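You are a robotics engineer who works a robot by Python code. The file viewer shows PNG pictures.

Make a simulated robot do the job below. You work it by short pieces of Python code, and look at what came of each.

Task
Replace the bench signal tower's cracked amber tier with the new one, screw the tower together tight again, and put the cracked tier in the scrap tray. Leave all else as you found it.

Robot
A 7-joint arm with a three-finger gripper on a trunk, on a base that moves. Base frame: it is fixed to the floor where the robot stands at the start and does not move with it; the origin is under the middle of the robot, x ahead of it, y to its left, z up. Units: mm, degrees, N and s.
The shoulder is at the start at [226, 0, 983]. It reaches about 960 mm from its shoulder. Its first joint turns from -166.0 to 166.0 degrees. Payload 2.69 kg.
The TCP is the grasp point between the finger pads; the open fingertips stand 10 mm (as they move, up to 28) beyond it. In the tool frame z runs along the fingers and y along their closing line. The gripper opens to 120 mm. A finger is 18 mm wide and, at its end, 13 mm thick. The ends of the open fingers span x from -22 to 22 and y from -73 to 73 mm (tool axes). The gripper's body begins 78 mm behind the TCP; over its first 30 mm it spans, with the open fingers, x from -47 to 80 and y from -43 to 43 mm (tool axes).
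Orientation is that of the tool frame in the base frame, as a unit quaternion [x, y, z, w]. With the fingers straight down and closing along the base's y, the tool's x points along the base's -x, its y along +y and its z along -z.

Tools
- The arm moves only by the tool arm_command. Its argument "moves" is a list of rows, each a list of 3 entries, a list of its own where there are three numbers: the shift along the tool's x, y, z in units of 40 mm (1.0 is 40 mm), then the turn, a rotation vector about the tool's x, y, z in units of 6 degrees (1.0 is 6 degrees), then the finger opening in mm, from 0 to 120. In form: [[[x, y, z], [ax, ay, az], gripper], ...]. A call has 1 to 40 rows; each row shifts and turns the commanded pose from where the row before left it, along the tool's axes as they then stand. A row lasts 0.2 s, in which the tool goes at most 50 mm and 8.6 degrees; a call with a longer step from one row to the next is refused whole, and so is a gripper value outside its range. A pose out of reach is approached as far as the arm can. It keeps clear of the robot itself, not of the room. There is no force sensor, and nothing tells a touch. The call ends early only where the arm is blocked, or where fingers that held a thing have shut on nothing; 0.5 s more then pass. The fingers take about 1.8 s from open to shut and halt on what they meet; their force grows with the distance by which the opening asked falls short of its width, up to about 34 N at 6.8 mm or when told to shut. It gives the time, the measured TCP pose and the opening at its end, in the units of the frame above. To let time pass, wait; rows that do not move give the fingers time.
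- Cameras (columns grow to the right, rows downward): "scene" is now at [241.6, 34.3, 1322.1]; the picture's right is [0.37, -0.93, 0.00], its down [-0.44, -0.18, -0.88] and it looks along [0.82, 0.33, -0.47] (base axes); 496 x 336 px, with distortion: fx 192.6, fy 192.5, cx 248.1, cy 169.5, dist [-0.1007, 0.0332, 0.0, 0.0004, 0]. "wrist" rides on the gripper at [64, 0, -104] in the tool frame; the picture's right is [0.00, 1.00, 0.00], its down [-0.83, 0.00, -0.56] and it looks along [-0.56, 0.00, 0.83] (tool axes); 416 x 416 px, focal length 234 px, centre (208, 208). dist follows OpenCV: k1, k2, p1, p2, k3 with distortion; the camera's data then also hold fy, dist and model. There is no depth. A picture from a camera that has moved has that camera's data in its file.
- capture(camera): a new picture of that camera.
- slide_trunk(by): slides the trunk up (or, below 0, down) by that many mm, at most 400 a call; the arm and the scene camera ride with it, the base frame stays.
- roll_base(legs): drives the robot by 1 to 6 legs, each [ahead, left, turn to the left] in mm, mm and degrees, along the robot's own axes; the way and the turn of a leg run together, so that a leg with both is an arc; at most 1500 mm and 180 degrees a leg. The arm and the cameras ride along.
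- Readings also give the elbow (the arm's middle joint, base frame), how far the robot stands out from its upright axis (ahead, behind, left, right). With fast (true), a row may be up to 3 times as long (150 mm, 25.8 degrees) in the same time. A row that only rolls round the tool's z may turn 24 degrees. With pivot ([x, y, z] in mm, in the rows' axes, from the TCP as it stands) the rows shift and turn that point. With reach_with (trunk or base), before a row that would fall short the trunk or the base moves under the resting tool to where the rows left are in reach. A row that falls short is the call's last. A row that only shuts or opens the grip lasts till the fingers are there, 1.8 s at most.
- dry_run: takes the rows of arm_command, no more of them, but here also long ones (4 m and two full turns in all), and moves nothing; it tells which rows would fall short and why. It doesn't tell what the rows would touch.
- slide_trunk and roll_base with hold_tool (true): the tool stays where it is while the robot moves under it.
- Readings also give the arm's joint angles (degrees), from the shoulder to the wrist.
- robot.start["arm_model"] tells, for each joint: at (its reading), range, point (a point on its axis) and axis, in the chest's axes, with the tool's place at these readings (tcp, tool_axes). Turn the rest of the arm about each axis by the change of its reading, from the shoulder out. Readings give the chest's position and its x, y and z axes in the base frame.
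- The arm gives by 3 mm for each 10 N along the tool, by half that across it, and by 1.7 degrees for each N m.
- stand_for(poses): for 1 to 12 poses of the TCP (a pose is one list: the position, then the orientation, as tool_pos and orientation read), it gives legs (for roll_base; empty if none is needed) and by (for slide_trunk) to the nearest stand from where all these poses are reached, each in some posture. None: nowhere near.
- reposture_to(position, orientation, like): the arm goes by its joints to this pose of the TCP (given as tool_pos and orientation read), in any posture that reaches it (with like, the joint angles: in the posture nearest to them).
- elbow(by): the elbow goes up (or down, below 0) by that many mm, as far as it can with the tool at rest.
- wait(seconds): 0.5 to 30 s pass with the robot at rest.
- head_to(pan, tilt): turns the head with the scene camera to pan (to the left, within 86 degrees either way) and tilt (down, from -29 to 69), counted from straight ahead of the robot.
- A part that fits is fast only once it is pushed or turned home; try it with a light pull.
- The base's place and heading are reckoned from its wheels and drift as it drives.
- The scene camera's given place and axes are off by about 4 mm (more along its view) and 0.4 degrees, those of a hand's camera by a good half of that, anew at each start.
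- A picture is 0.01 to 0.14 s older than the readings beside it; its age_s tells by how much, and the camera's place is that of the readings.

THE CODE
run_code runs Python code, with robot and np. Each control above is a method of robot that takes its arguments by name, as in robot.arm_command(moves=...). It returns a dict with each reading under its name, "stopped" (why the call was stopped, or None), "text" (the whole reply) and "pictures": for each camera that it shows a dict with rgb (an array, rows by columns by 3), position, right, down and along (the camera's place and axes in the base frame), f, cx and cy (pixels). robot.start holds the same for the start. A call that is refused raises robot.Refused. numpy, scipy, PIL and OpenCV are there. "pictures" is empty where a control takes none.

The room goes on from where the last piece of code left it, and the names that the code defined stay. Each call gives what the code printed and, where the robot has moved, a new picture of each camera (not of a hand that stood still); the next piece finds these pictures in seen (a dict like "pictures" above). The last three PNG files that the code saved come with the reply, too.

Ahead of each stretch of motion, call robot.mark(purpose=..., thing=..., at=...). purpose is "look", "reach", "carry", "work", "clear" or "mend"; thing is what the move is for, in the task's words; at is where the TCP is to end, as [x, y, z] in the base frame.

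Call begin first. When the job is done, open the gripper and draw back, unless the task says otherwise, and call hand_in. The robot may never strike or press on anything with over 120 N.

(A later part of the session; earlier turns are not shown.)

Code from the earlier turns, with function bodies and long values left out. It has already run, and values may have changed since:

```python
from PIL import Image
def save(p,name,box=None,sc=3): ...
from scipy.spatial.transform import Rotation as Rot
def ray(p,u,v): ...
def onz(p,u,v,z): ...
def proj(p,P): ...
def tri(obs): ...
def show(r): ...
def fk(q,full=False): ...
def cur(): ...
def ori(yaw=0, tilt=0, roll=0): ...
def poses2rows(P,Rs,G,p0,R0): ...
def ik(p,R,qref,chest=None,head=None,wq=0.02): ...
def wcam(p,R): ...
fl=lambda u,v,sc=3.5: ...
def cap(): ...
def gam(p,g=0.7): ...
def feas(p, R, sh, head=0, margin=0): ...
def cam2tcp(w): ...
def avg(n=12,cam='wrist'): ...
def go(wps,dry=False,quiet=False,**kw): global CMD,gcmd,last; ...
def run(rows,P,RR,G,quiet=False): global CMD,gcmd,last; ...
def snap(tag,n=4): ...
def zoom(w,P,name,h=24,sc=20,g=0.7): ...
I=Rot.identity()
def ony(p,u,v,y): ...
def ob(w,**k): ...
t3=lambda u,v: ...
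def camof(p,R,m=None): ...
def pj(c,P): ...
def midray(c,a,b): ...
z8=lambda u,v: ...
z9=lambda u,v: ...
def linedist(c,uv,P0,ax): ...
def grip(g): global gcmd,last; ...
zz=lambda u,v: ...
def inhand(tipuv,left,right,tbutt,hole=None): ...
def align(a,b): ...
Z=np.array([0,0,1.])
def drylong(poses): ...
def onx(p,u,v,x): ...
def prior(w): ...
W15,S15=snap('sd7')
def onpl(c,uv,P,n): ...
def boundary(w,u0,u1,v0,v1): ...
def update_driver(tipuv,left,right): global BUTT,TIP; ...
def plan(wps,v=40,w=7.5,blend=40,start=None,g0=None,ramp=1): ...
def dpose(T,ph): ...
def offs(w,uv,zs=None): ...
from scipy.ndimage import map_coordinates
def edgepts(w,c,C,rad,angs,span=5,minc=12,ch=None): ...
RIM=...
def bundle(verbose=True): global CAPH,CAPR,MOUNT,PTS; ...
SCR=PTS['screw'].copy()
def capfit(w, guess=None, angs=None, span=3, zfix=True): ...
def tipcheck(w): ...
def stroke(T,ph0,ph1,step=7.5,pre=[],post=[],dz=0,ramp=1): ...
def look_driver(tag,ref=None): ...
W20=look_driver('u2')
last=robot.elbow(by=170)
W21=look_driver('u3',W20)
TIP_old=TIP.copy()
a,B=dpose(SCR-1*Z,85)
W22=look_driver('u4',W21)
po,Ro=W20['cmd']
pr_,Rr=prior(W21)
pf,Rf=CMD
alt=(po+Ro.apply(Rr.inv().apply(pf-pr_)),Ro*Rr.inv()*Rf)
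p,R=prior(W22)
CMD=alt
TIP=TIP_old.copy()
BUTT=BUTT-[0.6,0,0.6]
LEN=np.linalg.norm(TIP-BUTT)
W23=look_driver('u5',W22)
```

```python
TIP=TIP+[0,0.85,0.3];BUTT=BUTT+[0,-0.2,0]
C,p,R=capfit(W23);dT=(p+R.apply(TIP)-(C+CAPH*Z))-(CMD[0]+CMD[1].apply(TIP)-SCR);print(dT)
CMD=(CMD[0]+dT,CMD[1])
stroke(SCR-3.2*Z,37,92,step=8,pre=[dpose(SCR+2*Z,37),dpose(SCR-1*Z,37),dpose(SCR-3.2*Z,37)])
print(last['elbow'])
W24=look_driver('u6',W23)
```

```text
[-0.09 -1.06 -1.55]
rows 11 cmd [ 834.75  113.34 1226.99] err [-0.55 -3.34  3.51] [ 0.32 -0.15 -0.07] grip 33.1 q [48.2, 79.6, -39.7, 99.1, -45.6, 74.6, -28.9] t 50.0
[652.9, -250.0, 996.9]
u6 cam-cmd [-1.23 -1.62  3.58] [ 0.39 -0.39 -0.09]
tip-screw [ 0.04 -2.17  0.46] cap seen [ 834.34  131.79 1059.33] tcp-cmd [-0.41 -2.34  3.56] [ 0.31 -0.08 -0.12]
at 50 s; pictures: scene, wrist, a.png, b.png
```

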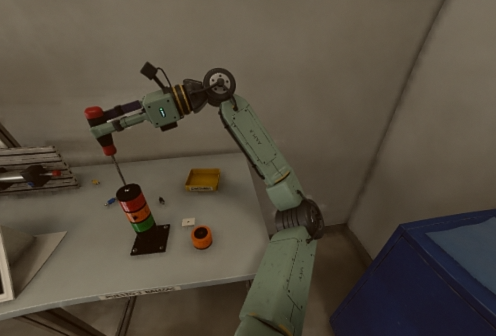

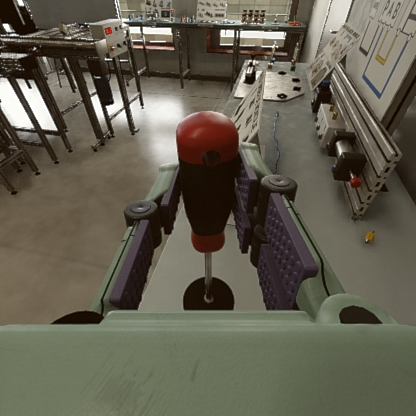

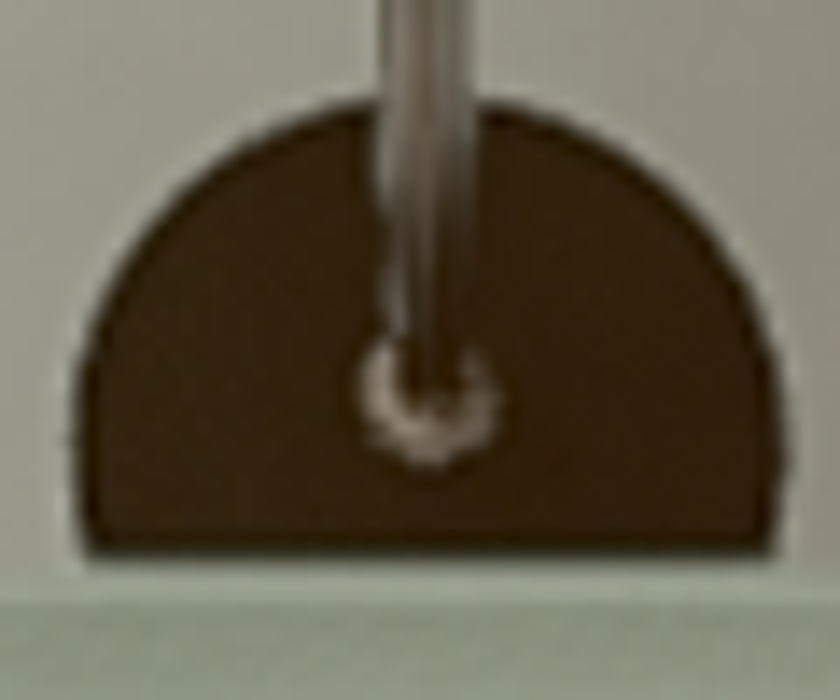

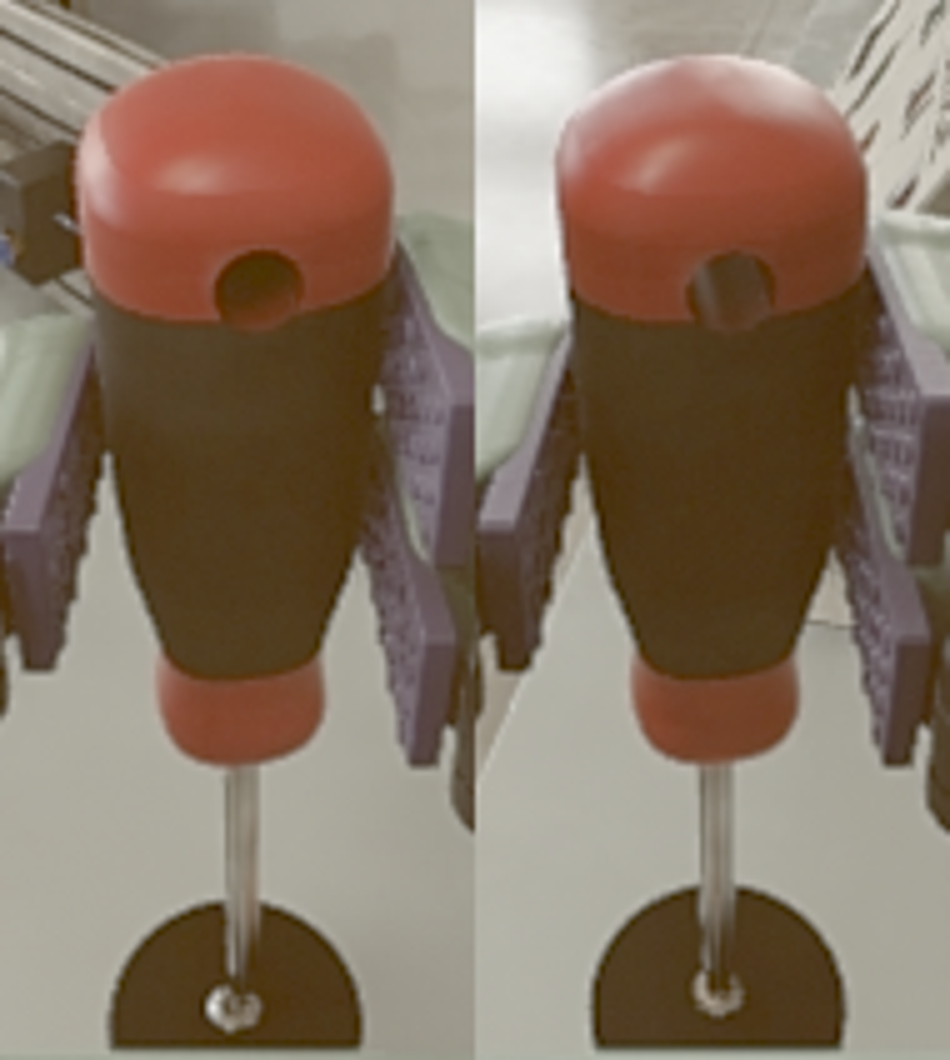

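```python
stroke(SCR+[0,0.6,-2.6],92,122,step=8,post=[dpose(SCR+[0,0.6,3],122),dpose(SCR+[0,0.6,14],122)])
print(last['elbow'])
W25=look_driver('u7',W24)
```

```text
rows 7 cmd [ 843.57  116.42 1244.19] err [-0.77  1.08 -0.29] [0.04 0.06 0.09] grip 33.1 q [30.7, 86.4, -37.9, 70.5, -31.1, 102.1, -44.4] t 51.8
[718.6, -162.3, 1038.1]
u7 cam-cmd [-0.85 -0.08 -0.77] [ 0.15 -0.2   0.04]
tip-screw [ 0.78  0.32 13.69] cap seen [ 833.08  132.02 1059.33] tcp-cmd [-0.62  0.47 -0.33] [0.08 0.01 0.03]
at 52 s; pictures: scene, wrist, a.png, b.png
```

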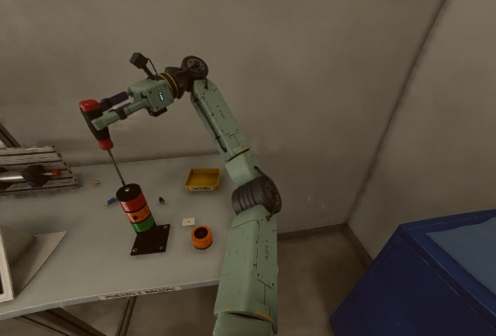

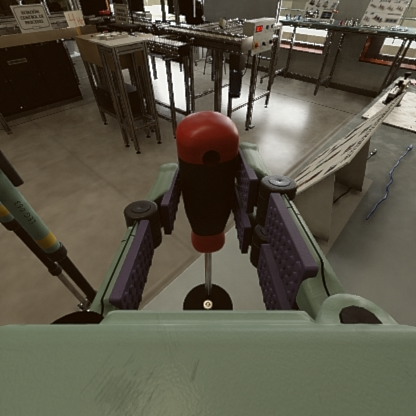

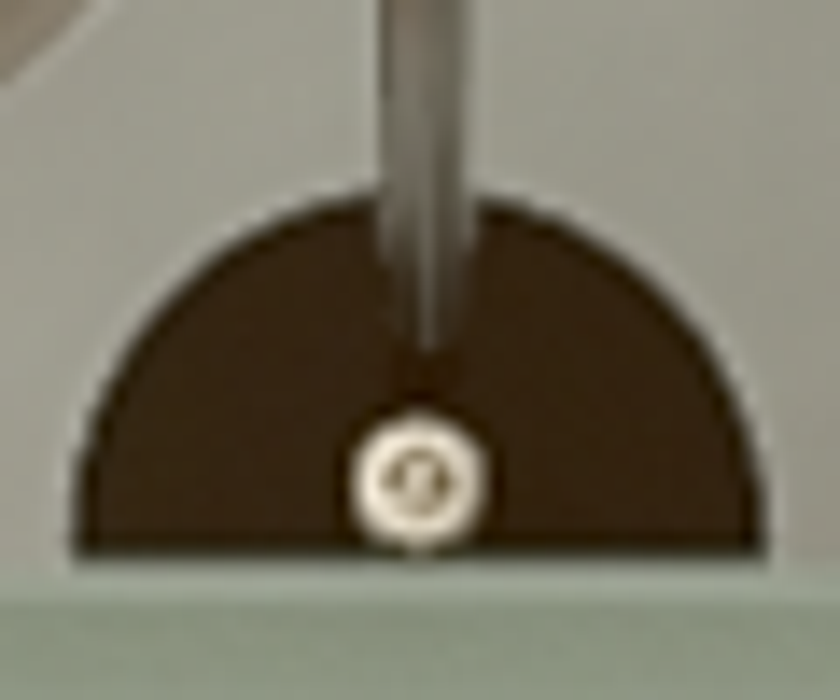

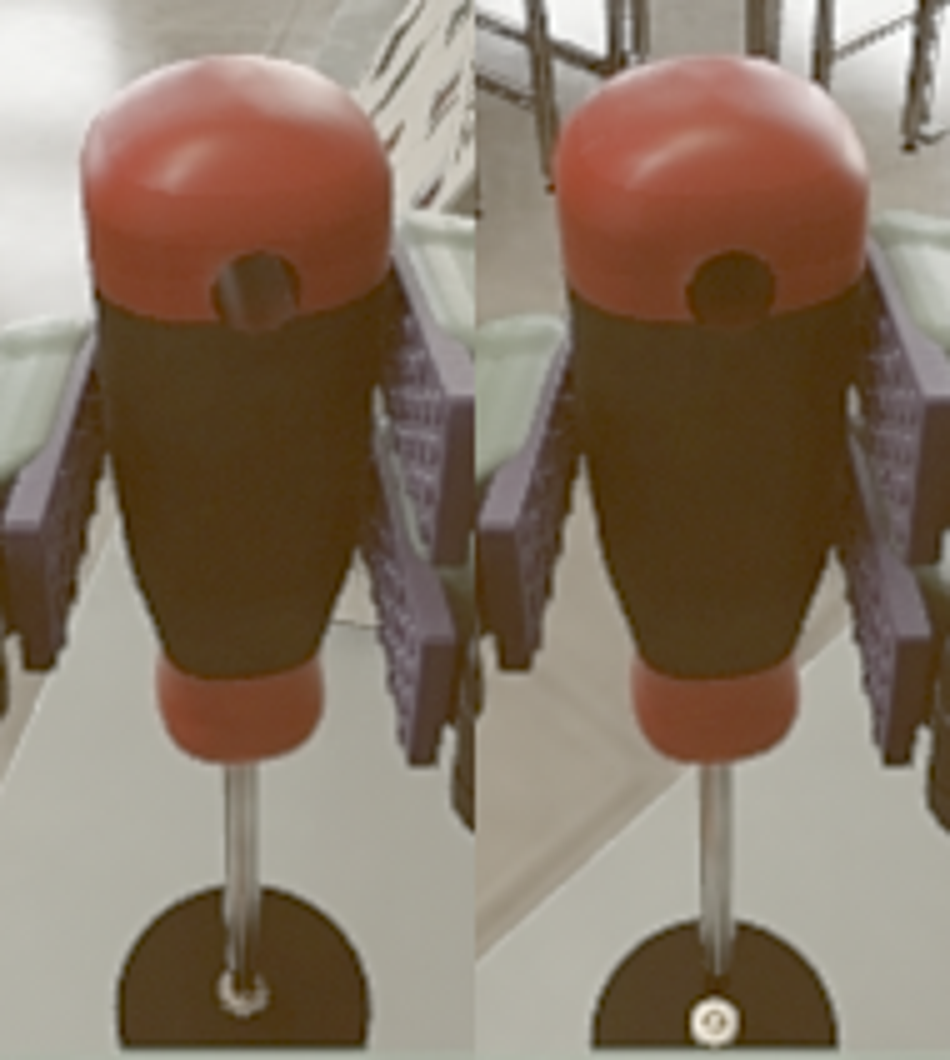

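```python
R_SD=ori(-9.05,7.5);P_SD=np.array([1037.2,-220.2,892.0])
wps=[([870,40,1235],ori(118,45,180),0),([970,-130,1060],ori(-50,0,0),0),(P_SD+[-3,2,40],R_SD,0),(P_SD+8*Z,R_SD,0,14)]
rows,P,RR,G=plan(wps,v=34,w=8,blend=50,ramp=2)
print(len(rows),np.array([(p+R.apply(TIP)).round() for p,R in zip(P,RR)]),robot.dry_run(moves=rows)['text'])
```

```text
22 [[ 840.  119. 1076.]
 [ 852.   95. 1075.]
 [ 870.   58. 1075.]
 [ 887.   21. 1077.]
 [ 903.  -14. 1079.]
 [ 923.  -48. 1076.]
 [ 945.  -80. 1066.]
 [ 967. -110. 1054.]
 [ 988. -140. 1044.]
 [1009. -168. 1035.]
 [1029. -195. 1027.]
 [1049. -220. 1019.]
 [1068. -243. 1012.]
 [1094. -253.  996.]
 [1121. -254.  977.]
 [1145. -252.  957.]
 [1167. -250.  937.]
 [1185. -243.  919.]
 [1196. -240.  902.]
 [1199. -244.  885.]
 [1200. -244.  876.]
 [1200. -244.  872.]] every row is in reach
at 52 s; pictures: scene, wrist
```

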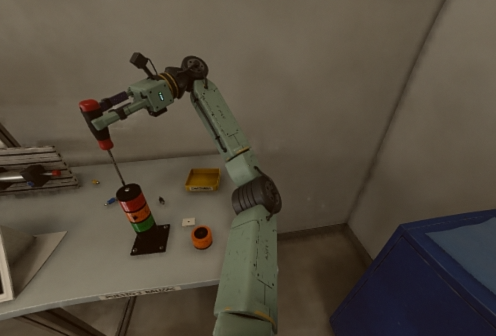

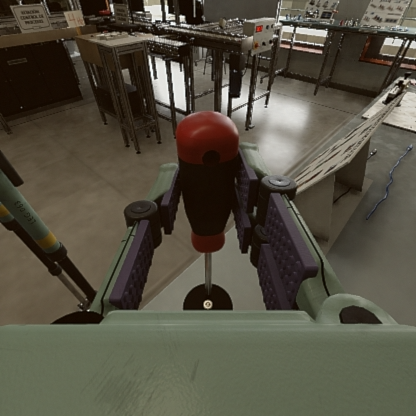

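```python
robot.mark(purpose="carry",thing="screwdriver",at=P_SD.tolist())
run(rows,P,RR,G)
def resync(w,k=.75,rot=0):
    global CMD
    p,R=prior(w);e=(R*CMD[1].inv()).as_rotvec();print('resync',p-CMD[0],np.degrees(e));CMD=(CMD[0]+k*(p-CMD[0]),Rot.from_rotvec(e*rot)*CMD[1])
W26,S26=snap('pd1');resync(W26)
go([(P_SD,R_SD,0)],v=4)
W27,S27=snap('pd2');print(prior(W27)[0]-CMD[0])
save(np.concatenate([gam(W15,.5)[80:315,120:300],gam(W26,.5)[80:315,120:300],gam(W27,.5)[80:315,120:300]],1),'b.png',sc=3)
```

```text
rows 22 cmd [1037.2 -220.2  900. ] err [-0.5 -0.3 -0.5] [ 0.28  0.12 -0.36] grip 33.1 q [50.5, 102.7, -94.8, 61.5, -78.9, 84.8, -160.0] t 56.4
  elbow [646.3, -249.3, 1114.6] chest [297.0, -0.3, 1036.5]
pd1 cam-cmd [ 0.46  1.07 -0.22] [0.3  0.08 0.07]
resync [-0.12  0.27 -0.7 ] [ 0.26  0.05 -0.29]
rows 3 cmd [1037.2 -220.2  892. ] err [-1.4 -1.7  1.8] [ 0.26 -0.12 -0.36] grip 33.1 q [50.8, 102.2, -95.0, 61.9, -79.2, 84.2, -159.8] t 57.2
  elbow [645.8, -250.5, 1110.9] chest [296.7, -0.3, 1036.7]
pd2 cam-cmd [-0.5  -1.22  0.45] [ 0.23  0.04 -0.07]
[-0.86 -1.42  0.78]
at 57 s; pictures: scene, wrist, b.png
```

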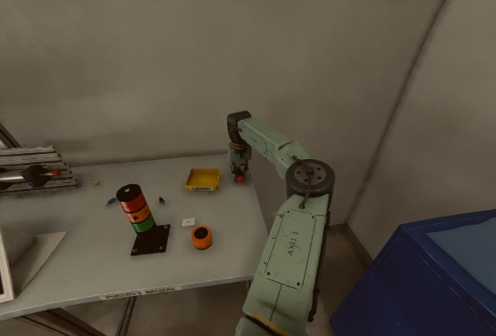

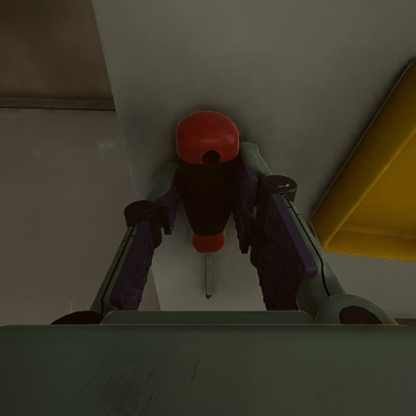

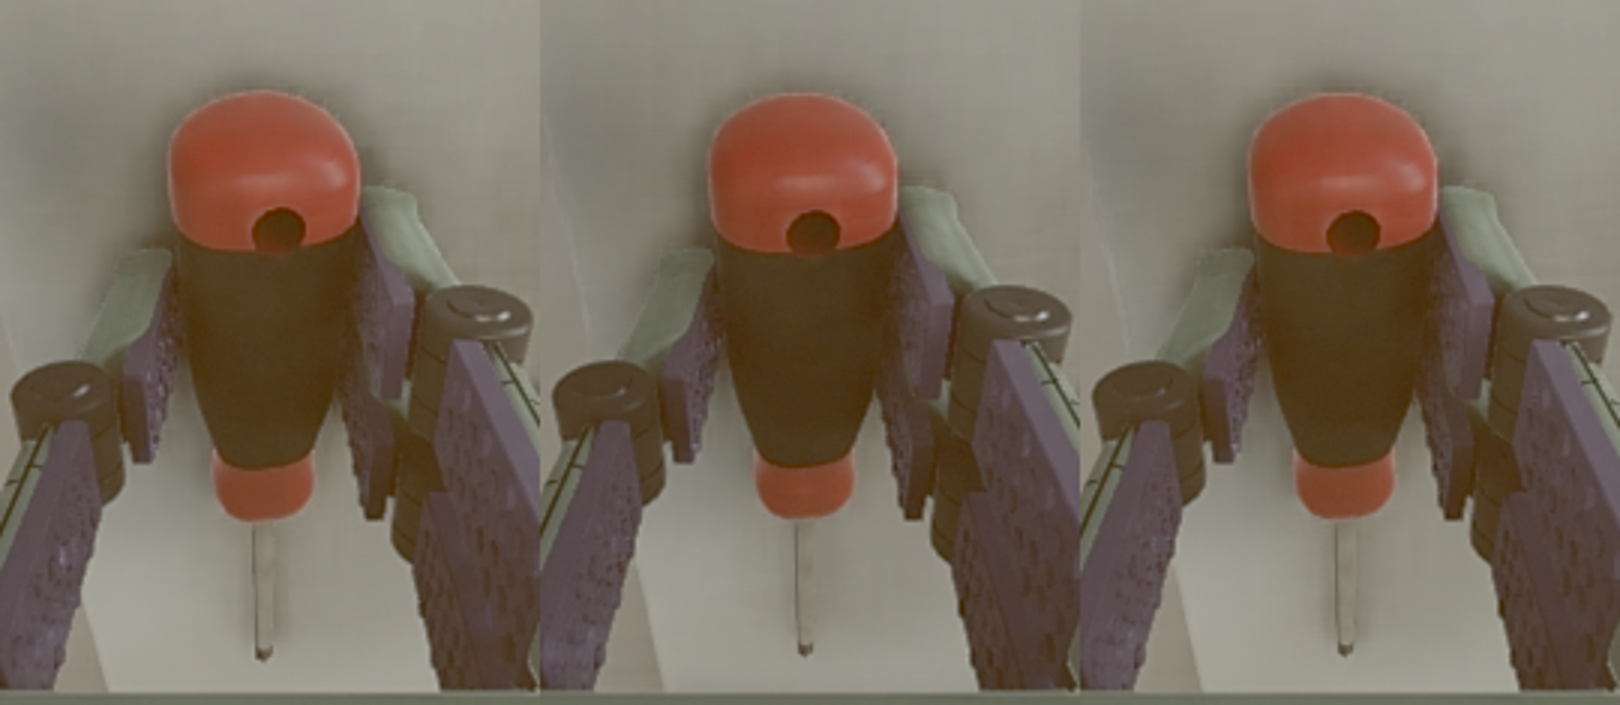

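```python
cT=camof([0,0,0],I)
print('tips: shut',onx(cT,140+535/8,60+684/8,21.5),'47',onx(cT,*zz(703,423),21.5))
robot.mark(purpose="clear",thing="screwdriver",at=P_SD.tolist())
grip(46)
W28,S28=snap('pd3');print(prior(W28)[0]-CMD[0])
save(gam(W28,.5),'b.png',(108,60,308,330),4)
TOP=np.array([834.3,131.4,0]);ZC=1059.3
robot.mark(purpose="reach",thing="screw of the signal tower",at=[834,131,1087])
go([(P_SD+[-6,1,50],ori(-11,7),46),([930,-10,1100],ori(-85,2),32),(TOP+Z*1112,ori(-128,0),22),(TOP+Z*1094,ori(-135,0),20,12)],v=42,w=8.3,blend=40)
W29,S29=snap('f1');resync(W29,0)
save(gam(W29),'a.png',sc=3)
zoom(camof(*prior(W29))|{'rgb':W29['rgb']},SCR,'c.png',30,16)
```

```text
tips: shut [21.5  -0.33 24.93] 47 [21.5  24.06 26.8 ]
grip 45.9 None err [-0.4 -0.8  0.4] [ 0.22 -0.22  0.1 ] 58.0
pd3 cam-cmd [-0.68 -0.11  0.45] [ 0.17 -0.1   0.4 ]
[-0.6  -0.7   0.17]
rows 18 cmd [ 834.3  131.4 1094. ] err [-0.1  0.1  0.4] [ 0.    0.   -0.23] grip 20.7 q [38.5, 119.3, -71.0, 93.8, -58.4, 104.6, 19.5] t 62.0
  elbow [655.2, -166.5, 1220.6] chest [295.8, 0.0, 1035.2]
f1 cam-cmd [ 0.01  0.22 -0.45] [ 0.11 -0.08  0.16]
resync [-0.22  0.09  0.2 ] [-0.03  0.02 -0.17]
c.png box (178, 145, 238, 205) sc 16 uv 208.33935410884314 175.08719754199865
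at 62 s; pictures: scene, wrist, b.png, a.png, c.png
```

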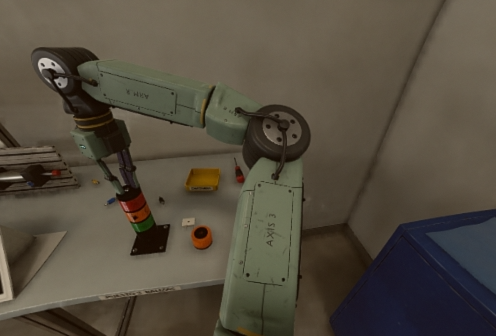

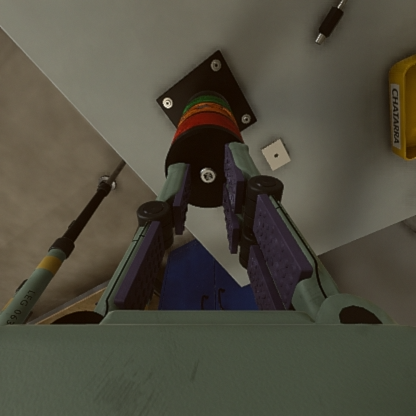

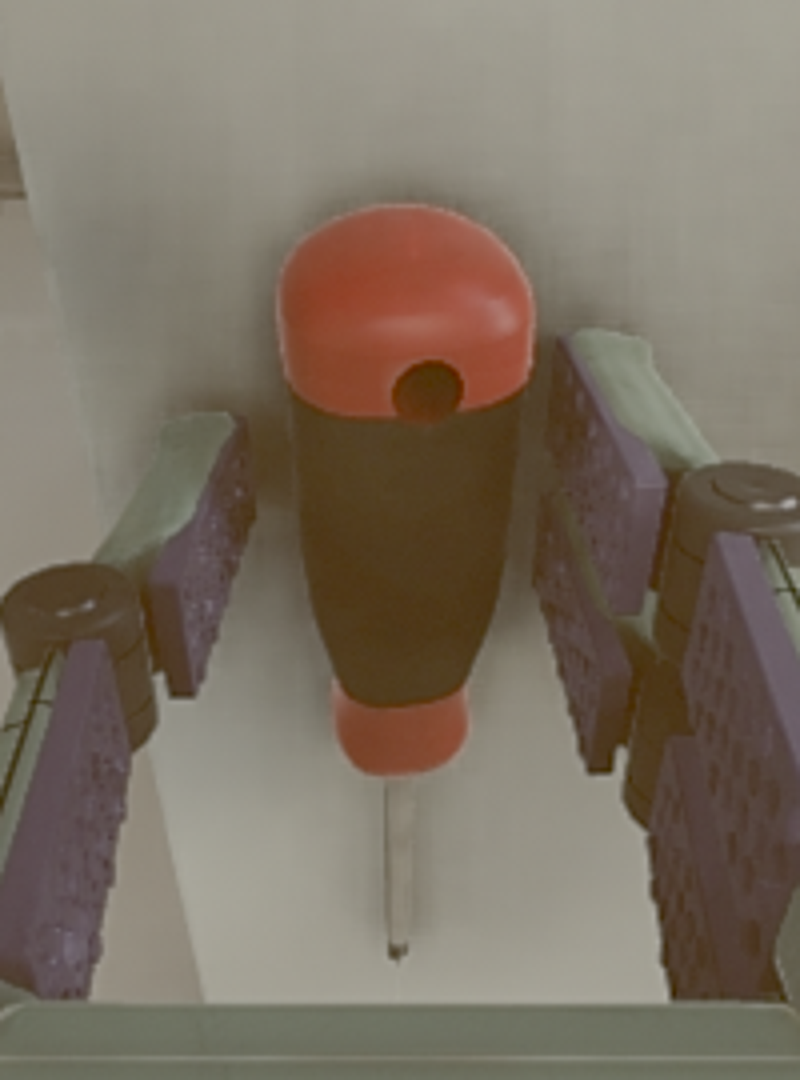

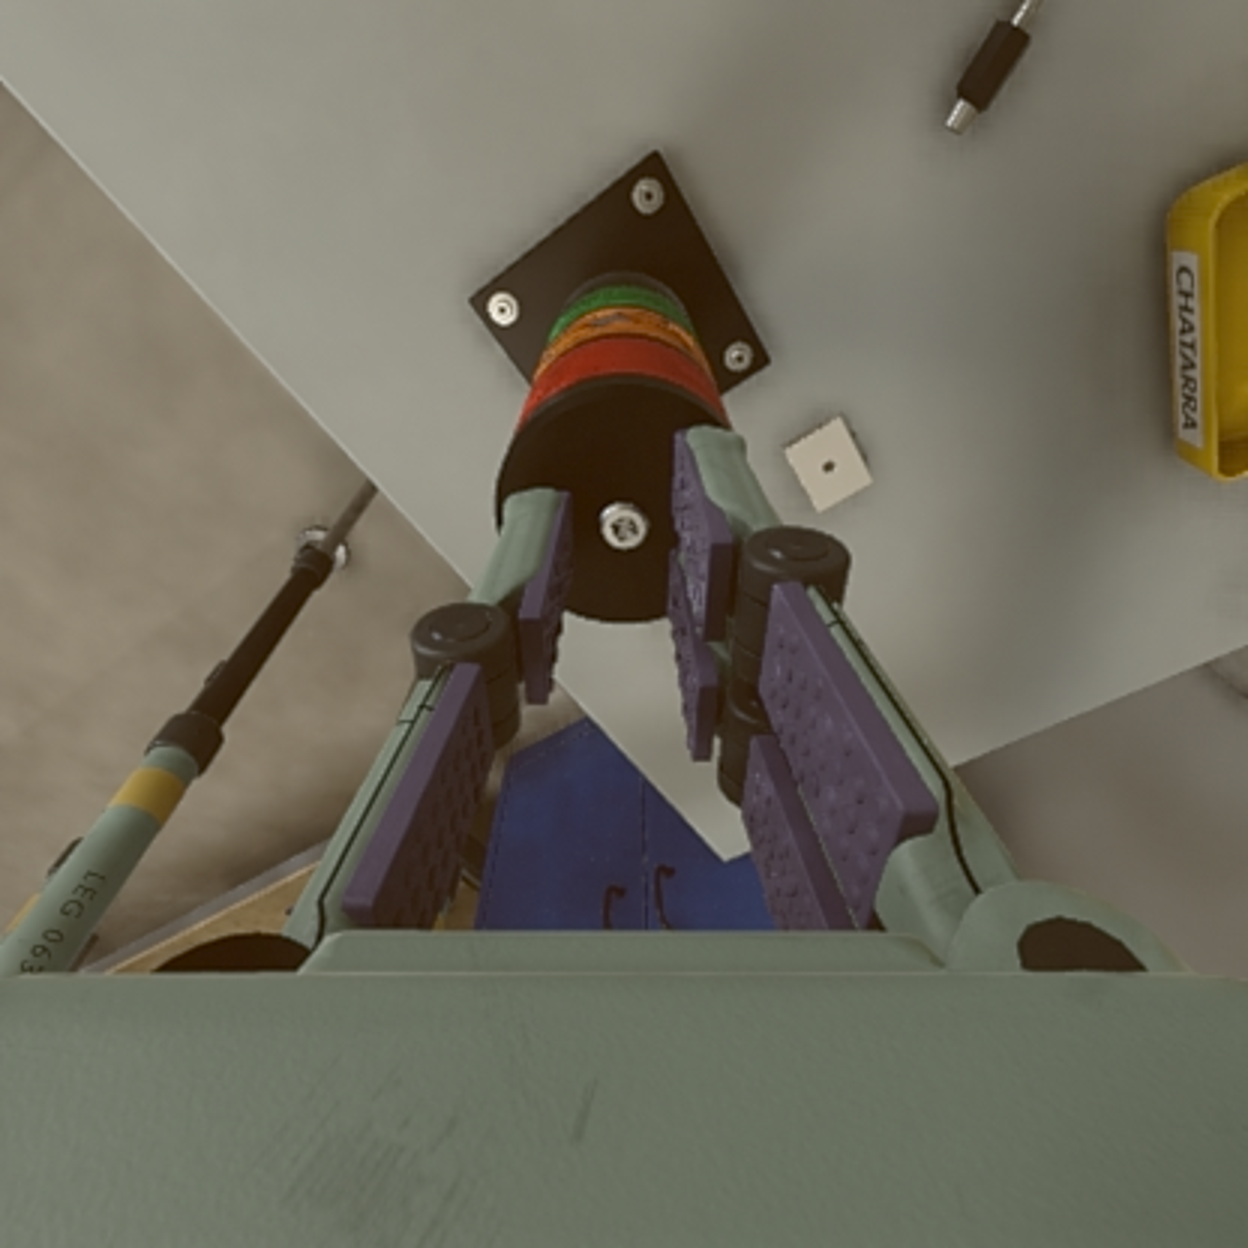

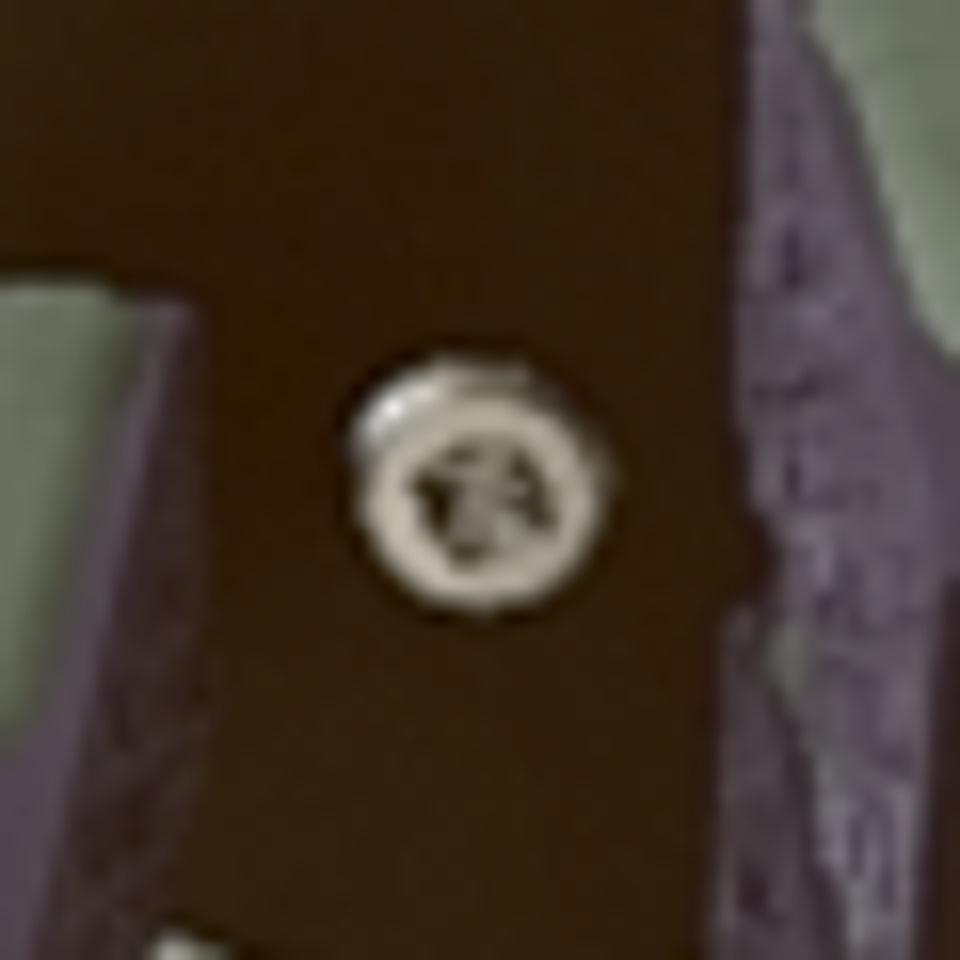

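```python
ob(W29,A=t3(502,309),C=t3(647,196),D=t3(738,356),sq=t3(828,466))
RIM['f1']=np.r_[edgepts(W29,camof(*prior(W29)),SCR-CAPH*Z,CAPR,np.r_[np.arange(-160,-112,6),np.arange(-240,-215,6)],span=3,minc=8)]
bundle(False);print(W29['pose'][0]-CMD[0],len(RIM['f1']))
SCR=PTS['screw'].copy();ZC=SCR[2]-CAPH
def axis_z(c,uv,xy=None):
    t,d=linedist(c,uv,np.r_[SCR[:2] if xy is None else xy,0],Z);return t,d
print('head top',axis_z(W29['c'],(178+481/16,145+503/16)),ZC)
PTS_D=onz(W29['c'],*t3(738,356),PTS['C'][2]);print(PTS_D,(PTS['A']+PTS['B']+PTS['C']+PTS_D)/4)
```

```text
mount [ 3.07  0.02 -3.67 -0.04 -0.03 -0.24] sd [0.44 0.38 0.7  0.1  0.1  0.11] fing [ 0.25 -0.47] cap [ 4.52 28.56] cost 20.57407048507627
A [803.69 175.64 868.44] [0.59 0.58 1.44]
B [789.41 100.95 868.44] [0.64 0.7  1.63]
BR [1249.49 -314.27  856.32] [3.25 1.54 1.9 ]
C [878.15 161.3  868.78] [0.72 0.54 1.5 ]
hole [1013.45 -213.78  890.09] [0.79 0.54 1.08]
new [777.37 -20.11 898.97] [0.55 0.95 1.29]
screw [ 834.43  131.09 1063.93] [0.43 0.36 0.76]
sq [862.3   14.45 867.47] [0.63 0.87 1.56]
sq1 [873.76  -8.33 867.1 ] [0.72 1.07 1.71]
tip [1200.07 -245.72  864.86] [2.27 0.82 1.5 ]
[-0.11  0.08  0.15] 13
head top (np.float64(1065.42281428928), np.float64(-0.018712269668330166)) 1059.4149388902902
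[864.32  87.23 868.78] [833.9  131.28 868.61]
at 62 s; pictures: none, as the robot has not moved
```

```python
TOP=np.r_[SCR[:2],0]
go([(TOP+Z*1086.5-CMD[1].apply([0,.5,0]),None,18)],v=4)
grip(0)
W30,S30=snap('f2');resync(W30,0)
BOLT={'A':PTS['A'],'B':PTS['B'],'C':PTS['C'],'D':PTS_D}
save(gam(W30),'a.png',(168,135,248,225),12)
```

```text
rows 3 cmd [ 834.08  131.44 1086.5 ] err [-0.68  0.46  2.4 ] [ 0.15 -0.06 -0.23] grip 17.5 q [38.6, 118.9, -71.2, 94.5, -58.7, 104.0, 19.7] t 62.7
  elbow [659.6, -166.0, 1219.2] chest [295.5, 0.1, 1035.4]
grip 8.4 None err [ 1.32 -0.14  2.8 ] [ 0.04 -0.11 -0.23] 63.7
f2 cam-cmd [-0.82  0.52  3.26] [ 0.05 -0.13  0.21]
resync [0.05 0.31 2.75] [-0.02 -0.09 -0.16]
at 64 s; pictures: scene, wrist, a.png
```

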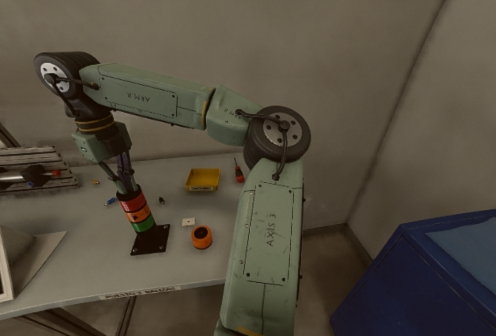

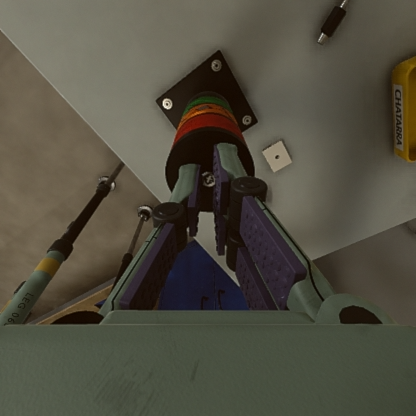

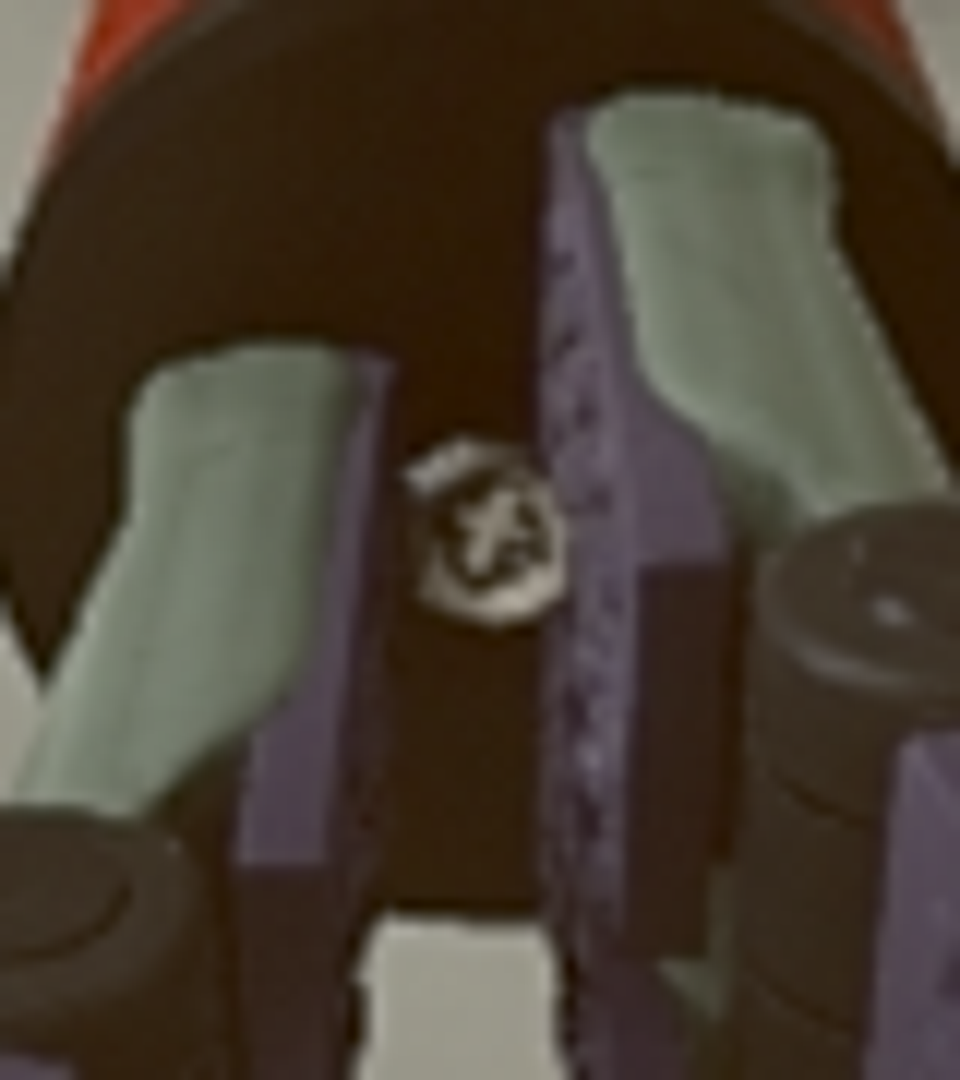

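```python
def rows_run(rows,quiet=True):
    P=[];RR=[];G=[];p,R=CMD
    for d,w,g in rows:
        p=p+R.apply(np.array(d,float)*40);R=R*Rot.from_rotvec(np.radians(np.array(w,float)*6));P.append(p);RR.append(R);G.append(g)
    return run([[[float(x) for x in d],[float(x) for x in w],float(g)] for d,w,g in rows],P,RR,G,quiet)
def roll_rows(deg,g,up=0,step=24):
    n=int(np.ceil(abs(deg)/step-1e-9));return [[[0,0,-up/n/40],[0,0,deg/n/6],g] for i in range(n)]
def up_row(mm,g): return [[[0,0,-mm/40],[0,0,0],g]]
robot.mark(purpose="work",thing="screw of the signal tower",at=[834,131,1090])
try: rows_run(up_row(3.1,0)+roll_rows(-180,0,up=0.6))
except robot.Refused as e:
    print(e);rows_run(up_row(3.4,0)+roll_rows(-180,0))
W31,S31=snap('f3');resync(W31,0)
save(gam(W31),'a.png',(168,135,248,225),12);save(gam(W31),'b.png',sc=3)
```

```text
rows 9 cmd [ 834.08  131.44 1090.2 ] err [ 1.32 -0.94 -1.2 ] [-0.09  0.21 -0.23] grip 7.4 q [33.9, 108.8, -63.1, 94.0, -67.2, 114.1, -155.2] t 66.0
f3 cam-cmd [ 1.55 -0.56 -1.41] [-0.13  0.26 -0.05]
resync [ 1.4  -0.92 -1.1 ] [-0.11  0.23 -0.26]
at 66 s; pictures: scene, wrist, a.png, b.png
```

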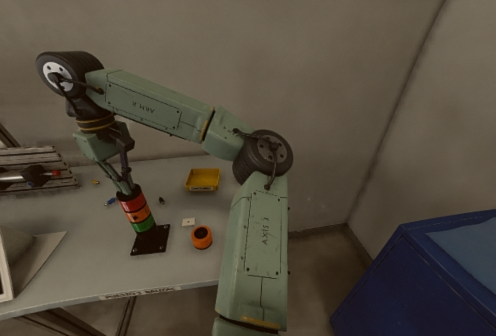

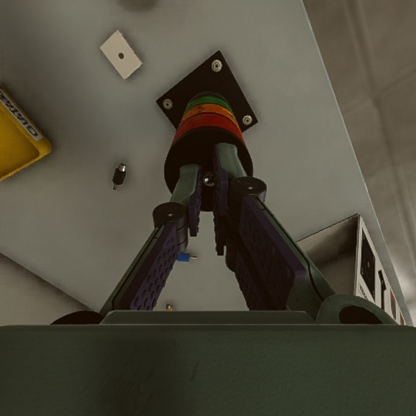

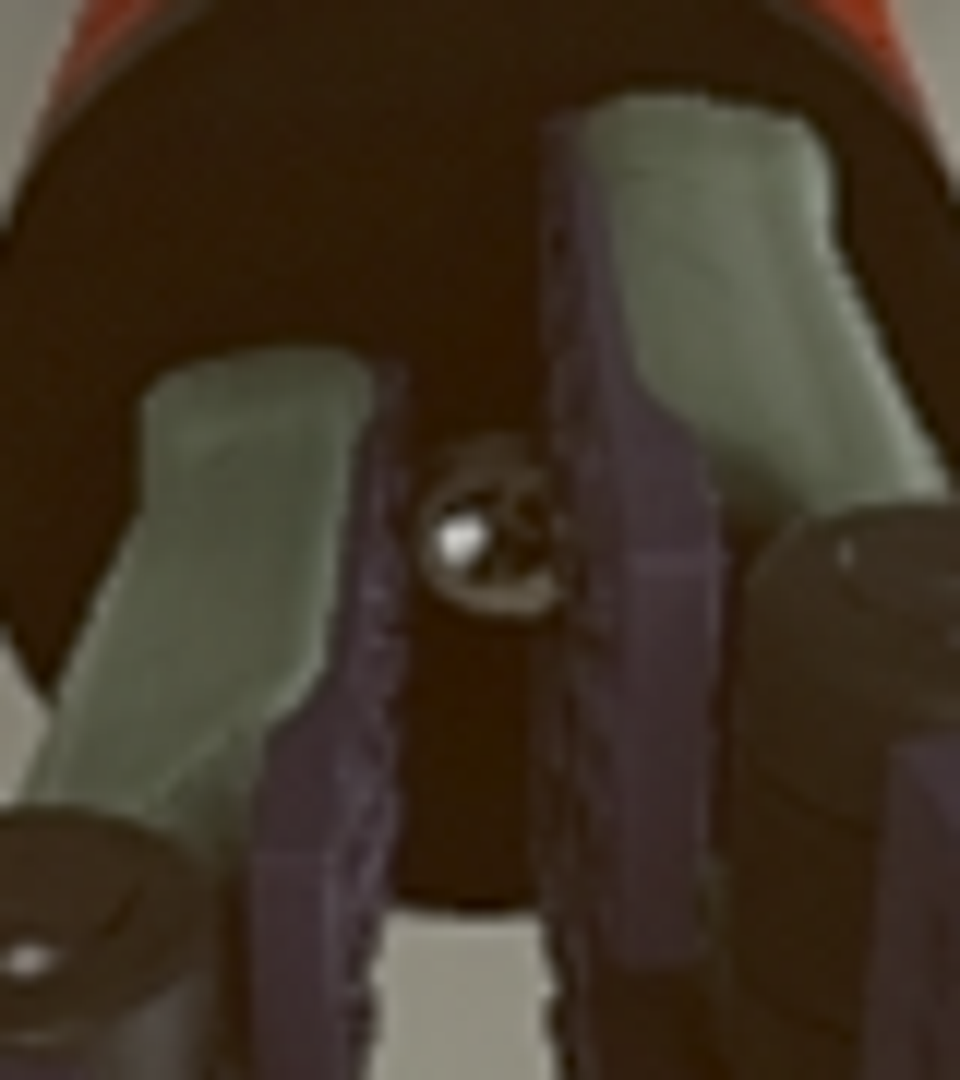

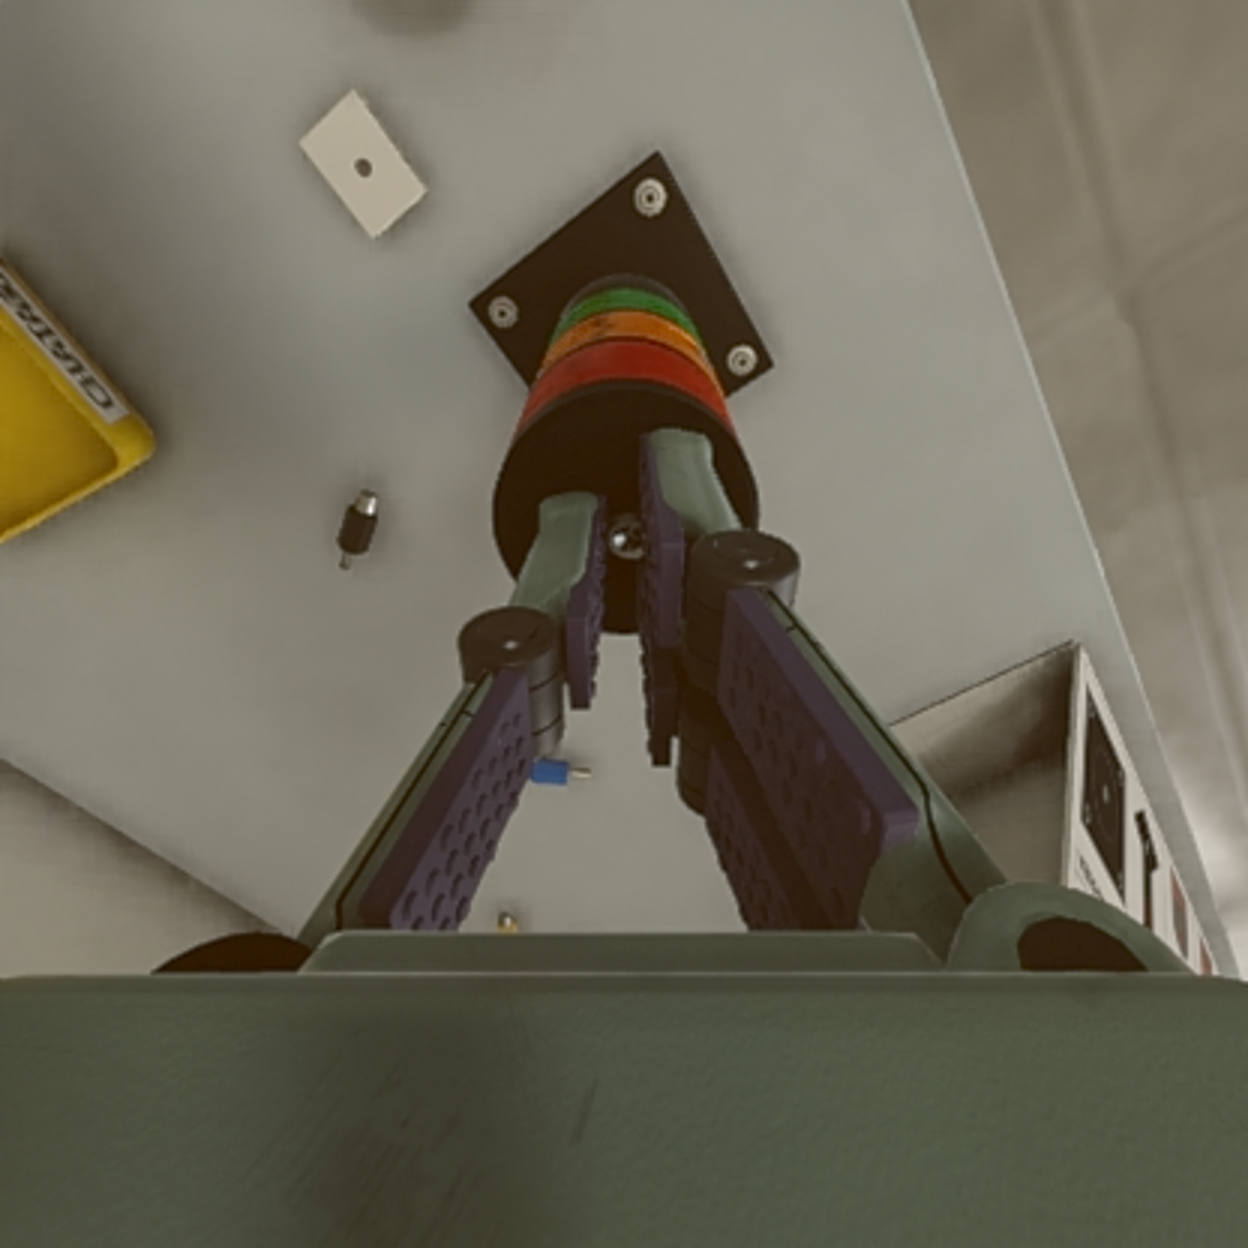

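```python
def headpic(w,h=14,sc=16,g=.6):
    im=gam(w,g)[179-h:179+h,208-h:208+h];return np.array(Image.fromarray(im.astype(np.uint8)).resize((2*h*sc,2*h*sc),Image.BICUBIC))
grip(17);Wa,_=snap('f4');resync(Wa,0)
rows_run(roll_rows(315,17));Wb,_=snap('f5');resync(Wb,0)
Image.fromarray(np.concatenate([headpic(w) for w in (W29,Wa,Wb)],1)).save('a.png')
save(np.concatenate([gam(w)[40:230,140:280] for w in (W29,Wa,Wb)],1),'b.png',sc=3.5)
```

```text
grip 17.7 None err [ 0.52 -0.24  0.9 ] [0.21 0.09 0.28] 66.6
f4 cam-cmd [ 1.01 -0.32  0.37] [0.03 0.19 0.4 ]
resync [ 0.8  -0.32  0.58] [0.18 0.14 0.2 ]
rows 14 cmd [ 834.08  131.44 1090.2 ] err [1.62 0.16 2.3 ] [ 0.08 -0.08 -0.32] grip 17.7 q [39.1, 120.6, -72.3, 94.1, -57.5, 102.9, 153.7] t 69.8
f5 cam-cmd [0.61 1.51 0.83] [ 0.03 -0.2   0.07]
resync [0.97 0.63 1.7 ] [ 0.03 -0.15 -0.21]
at 70 s; pictures: scene, wrist, a.png, b.png
```

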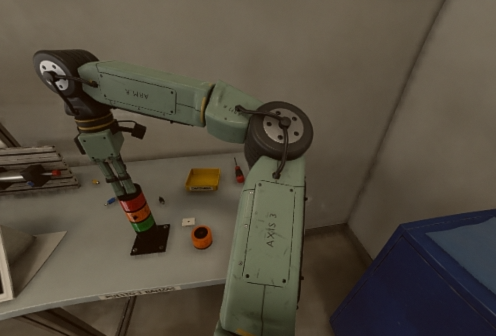

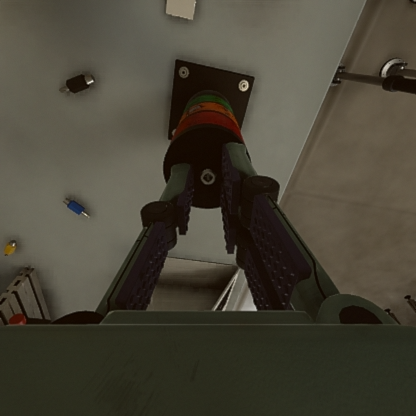

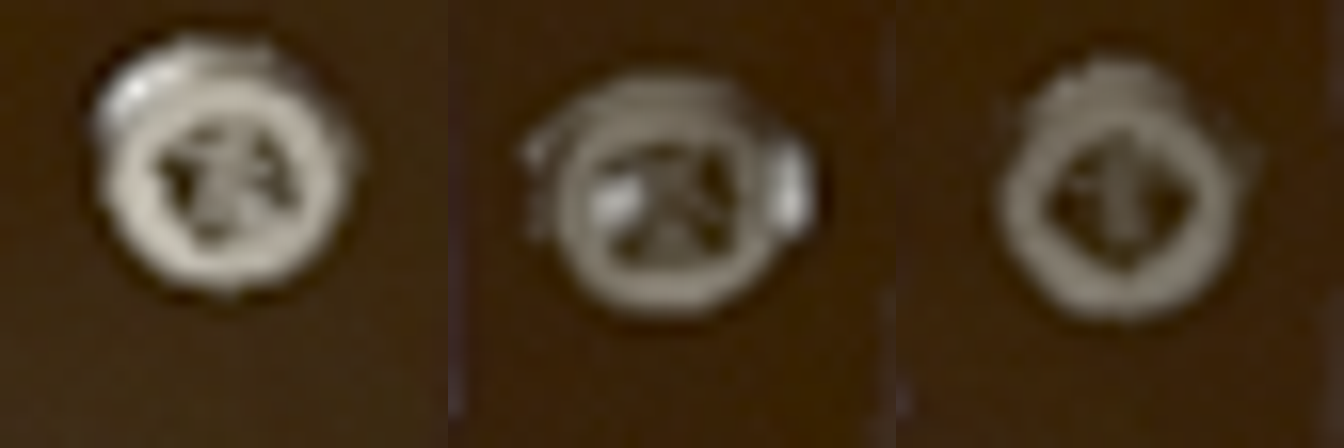

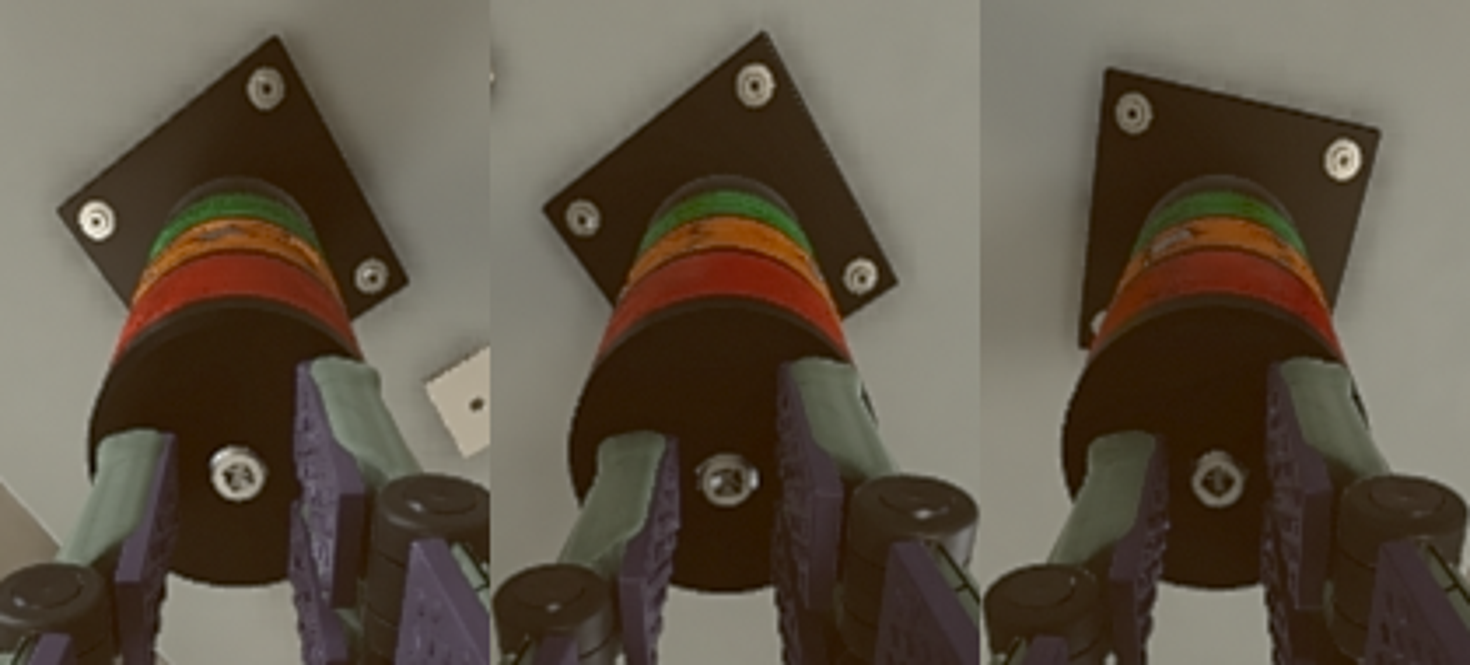

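```python
def edge_v(w,u0,u1,v0,v1,sign,ch=(1/3,1/3,1/3)):
    col=(w['rgb'][:,u0:u1].astype(float)@np.array(ch)).mean(1);ss=np.arange(v0,v1,.05);val=map_coordinates(col,[ss-.5],order=3);g=sign*np.gradient(val)
    return ss[np.argmax(g)]
def head_h(w):
    far=edge_v(w,204,212,200,222,1);near=edge_v(w,203,213,116,134,-1,(1,-1,0))
    col=w['rgb'][:,206:211].astype(float).mean((1,2));bg=np.median(col[194:203]);ss=np.arange(170,196,.05);val=map_coordinates(col,[ss-.5],order=3)
    i=np.where(val>bg+8)[0][-1];pk=val[max(0,i-50):i].max();j=np.where(val>(bg+pk)/2)[0][-1];hf=ss[j]
    c=camof([0,0,0],I);zc=prior(w)[0][2]-ZC
    x=onz(c,208,far,zc)[0]+CAPR            # tower axis in the tool frame
    zh=onx(c,208,hf,x-4.7)[2];zn=onx(c,208,near,x+CAPR)[2]
    print(w['tag'],'far %.2f near %.2f head %.2f | axis x %.2f  head over rim %.2f  cap thick %.2f'%(far,near,hf,x,zc-zh,zn-zc));return zc-zh
for w in (W29,Wa,Wb): head_h(w)
rows_run(up_row(-1.2,15)+[[[0,0,0],[0,0,0],0]]+roll_rows(-315,0,up=0.8))
Wc,_=snap('f6');resync(Wc,0)
rows_run([[[0,0,0],[0,0,0],17]]);Wd,_=snap('f7');resync(Wd,0)
for w in (Wc,Wd): head_h(w)
Image.fromarray(np.concatenate([headpic(w) for w in (Wb,Wc,Wd)],1)).save('a.png')
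```

```text
f1 far 207.90 near 124.25 head 182.40 | axis x 0.02  head over rim 5.52  cap thick 9.52
f4 far 209.85 near 124.15 head 184.05 | axis x 0.63  head over rim 5.53  cap thick 10.78
f5 far 208.85 near 123.30 head 184.25 | axis x 0.74  head over rim 7.12  cap thick 11.28
rows 16 cmd [ 834.08  131.44 1089.8 ] err [ 0.72 -0.54  0.1 ] [-0.04  0.11  0.03] grip 8.3 q [34.4, 109.8, -63.9, 94.3, -66.5, 113.1, -155.8] t 73.9
f6 cam-cmd [ 0.95 -0.85  0.54] [-0.22  0.11  0.29]
resync [ 0.71 -0.73  0.04] [-0.18  0.07  0.05]
rows 1 cmd [ 834.08  131.44 1089.8 ] err [-0.08  0.26  0.6 ] [-0.11 -0.04  0.18] grip 17.3 q [34.3, 109.8, -63.9, 94.3, -66.5, 113.0, -155.8] t 74.4
f7 cam-cmd [0.23 0.48 0.99] [-0.26  0.    0.56]
resync [0.18 0.36 0.35] [-0.16 -0.02  0.17]
f6 far 211.75 near 126.35 head 186.15 | axis x -0.38  head over rim 5.54  cap thick 10.48
f7 far 210.80 near 125.30 head 185.15 | axis x 0.23  head over rim 5.64  cap thick 10.25
at 74 s; pictures: scene, wrist, a.png
```

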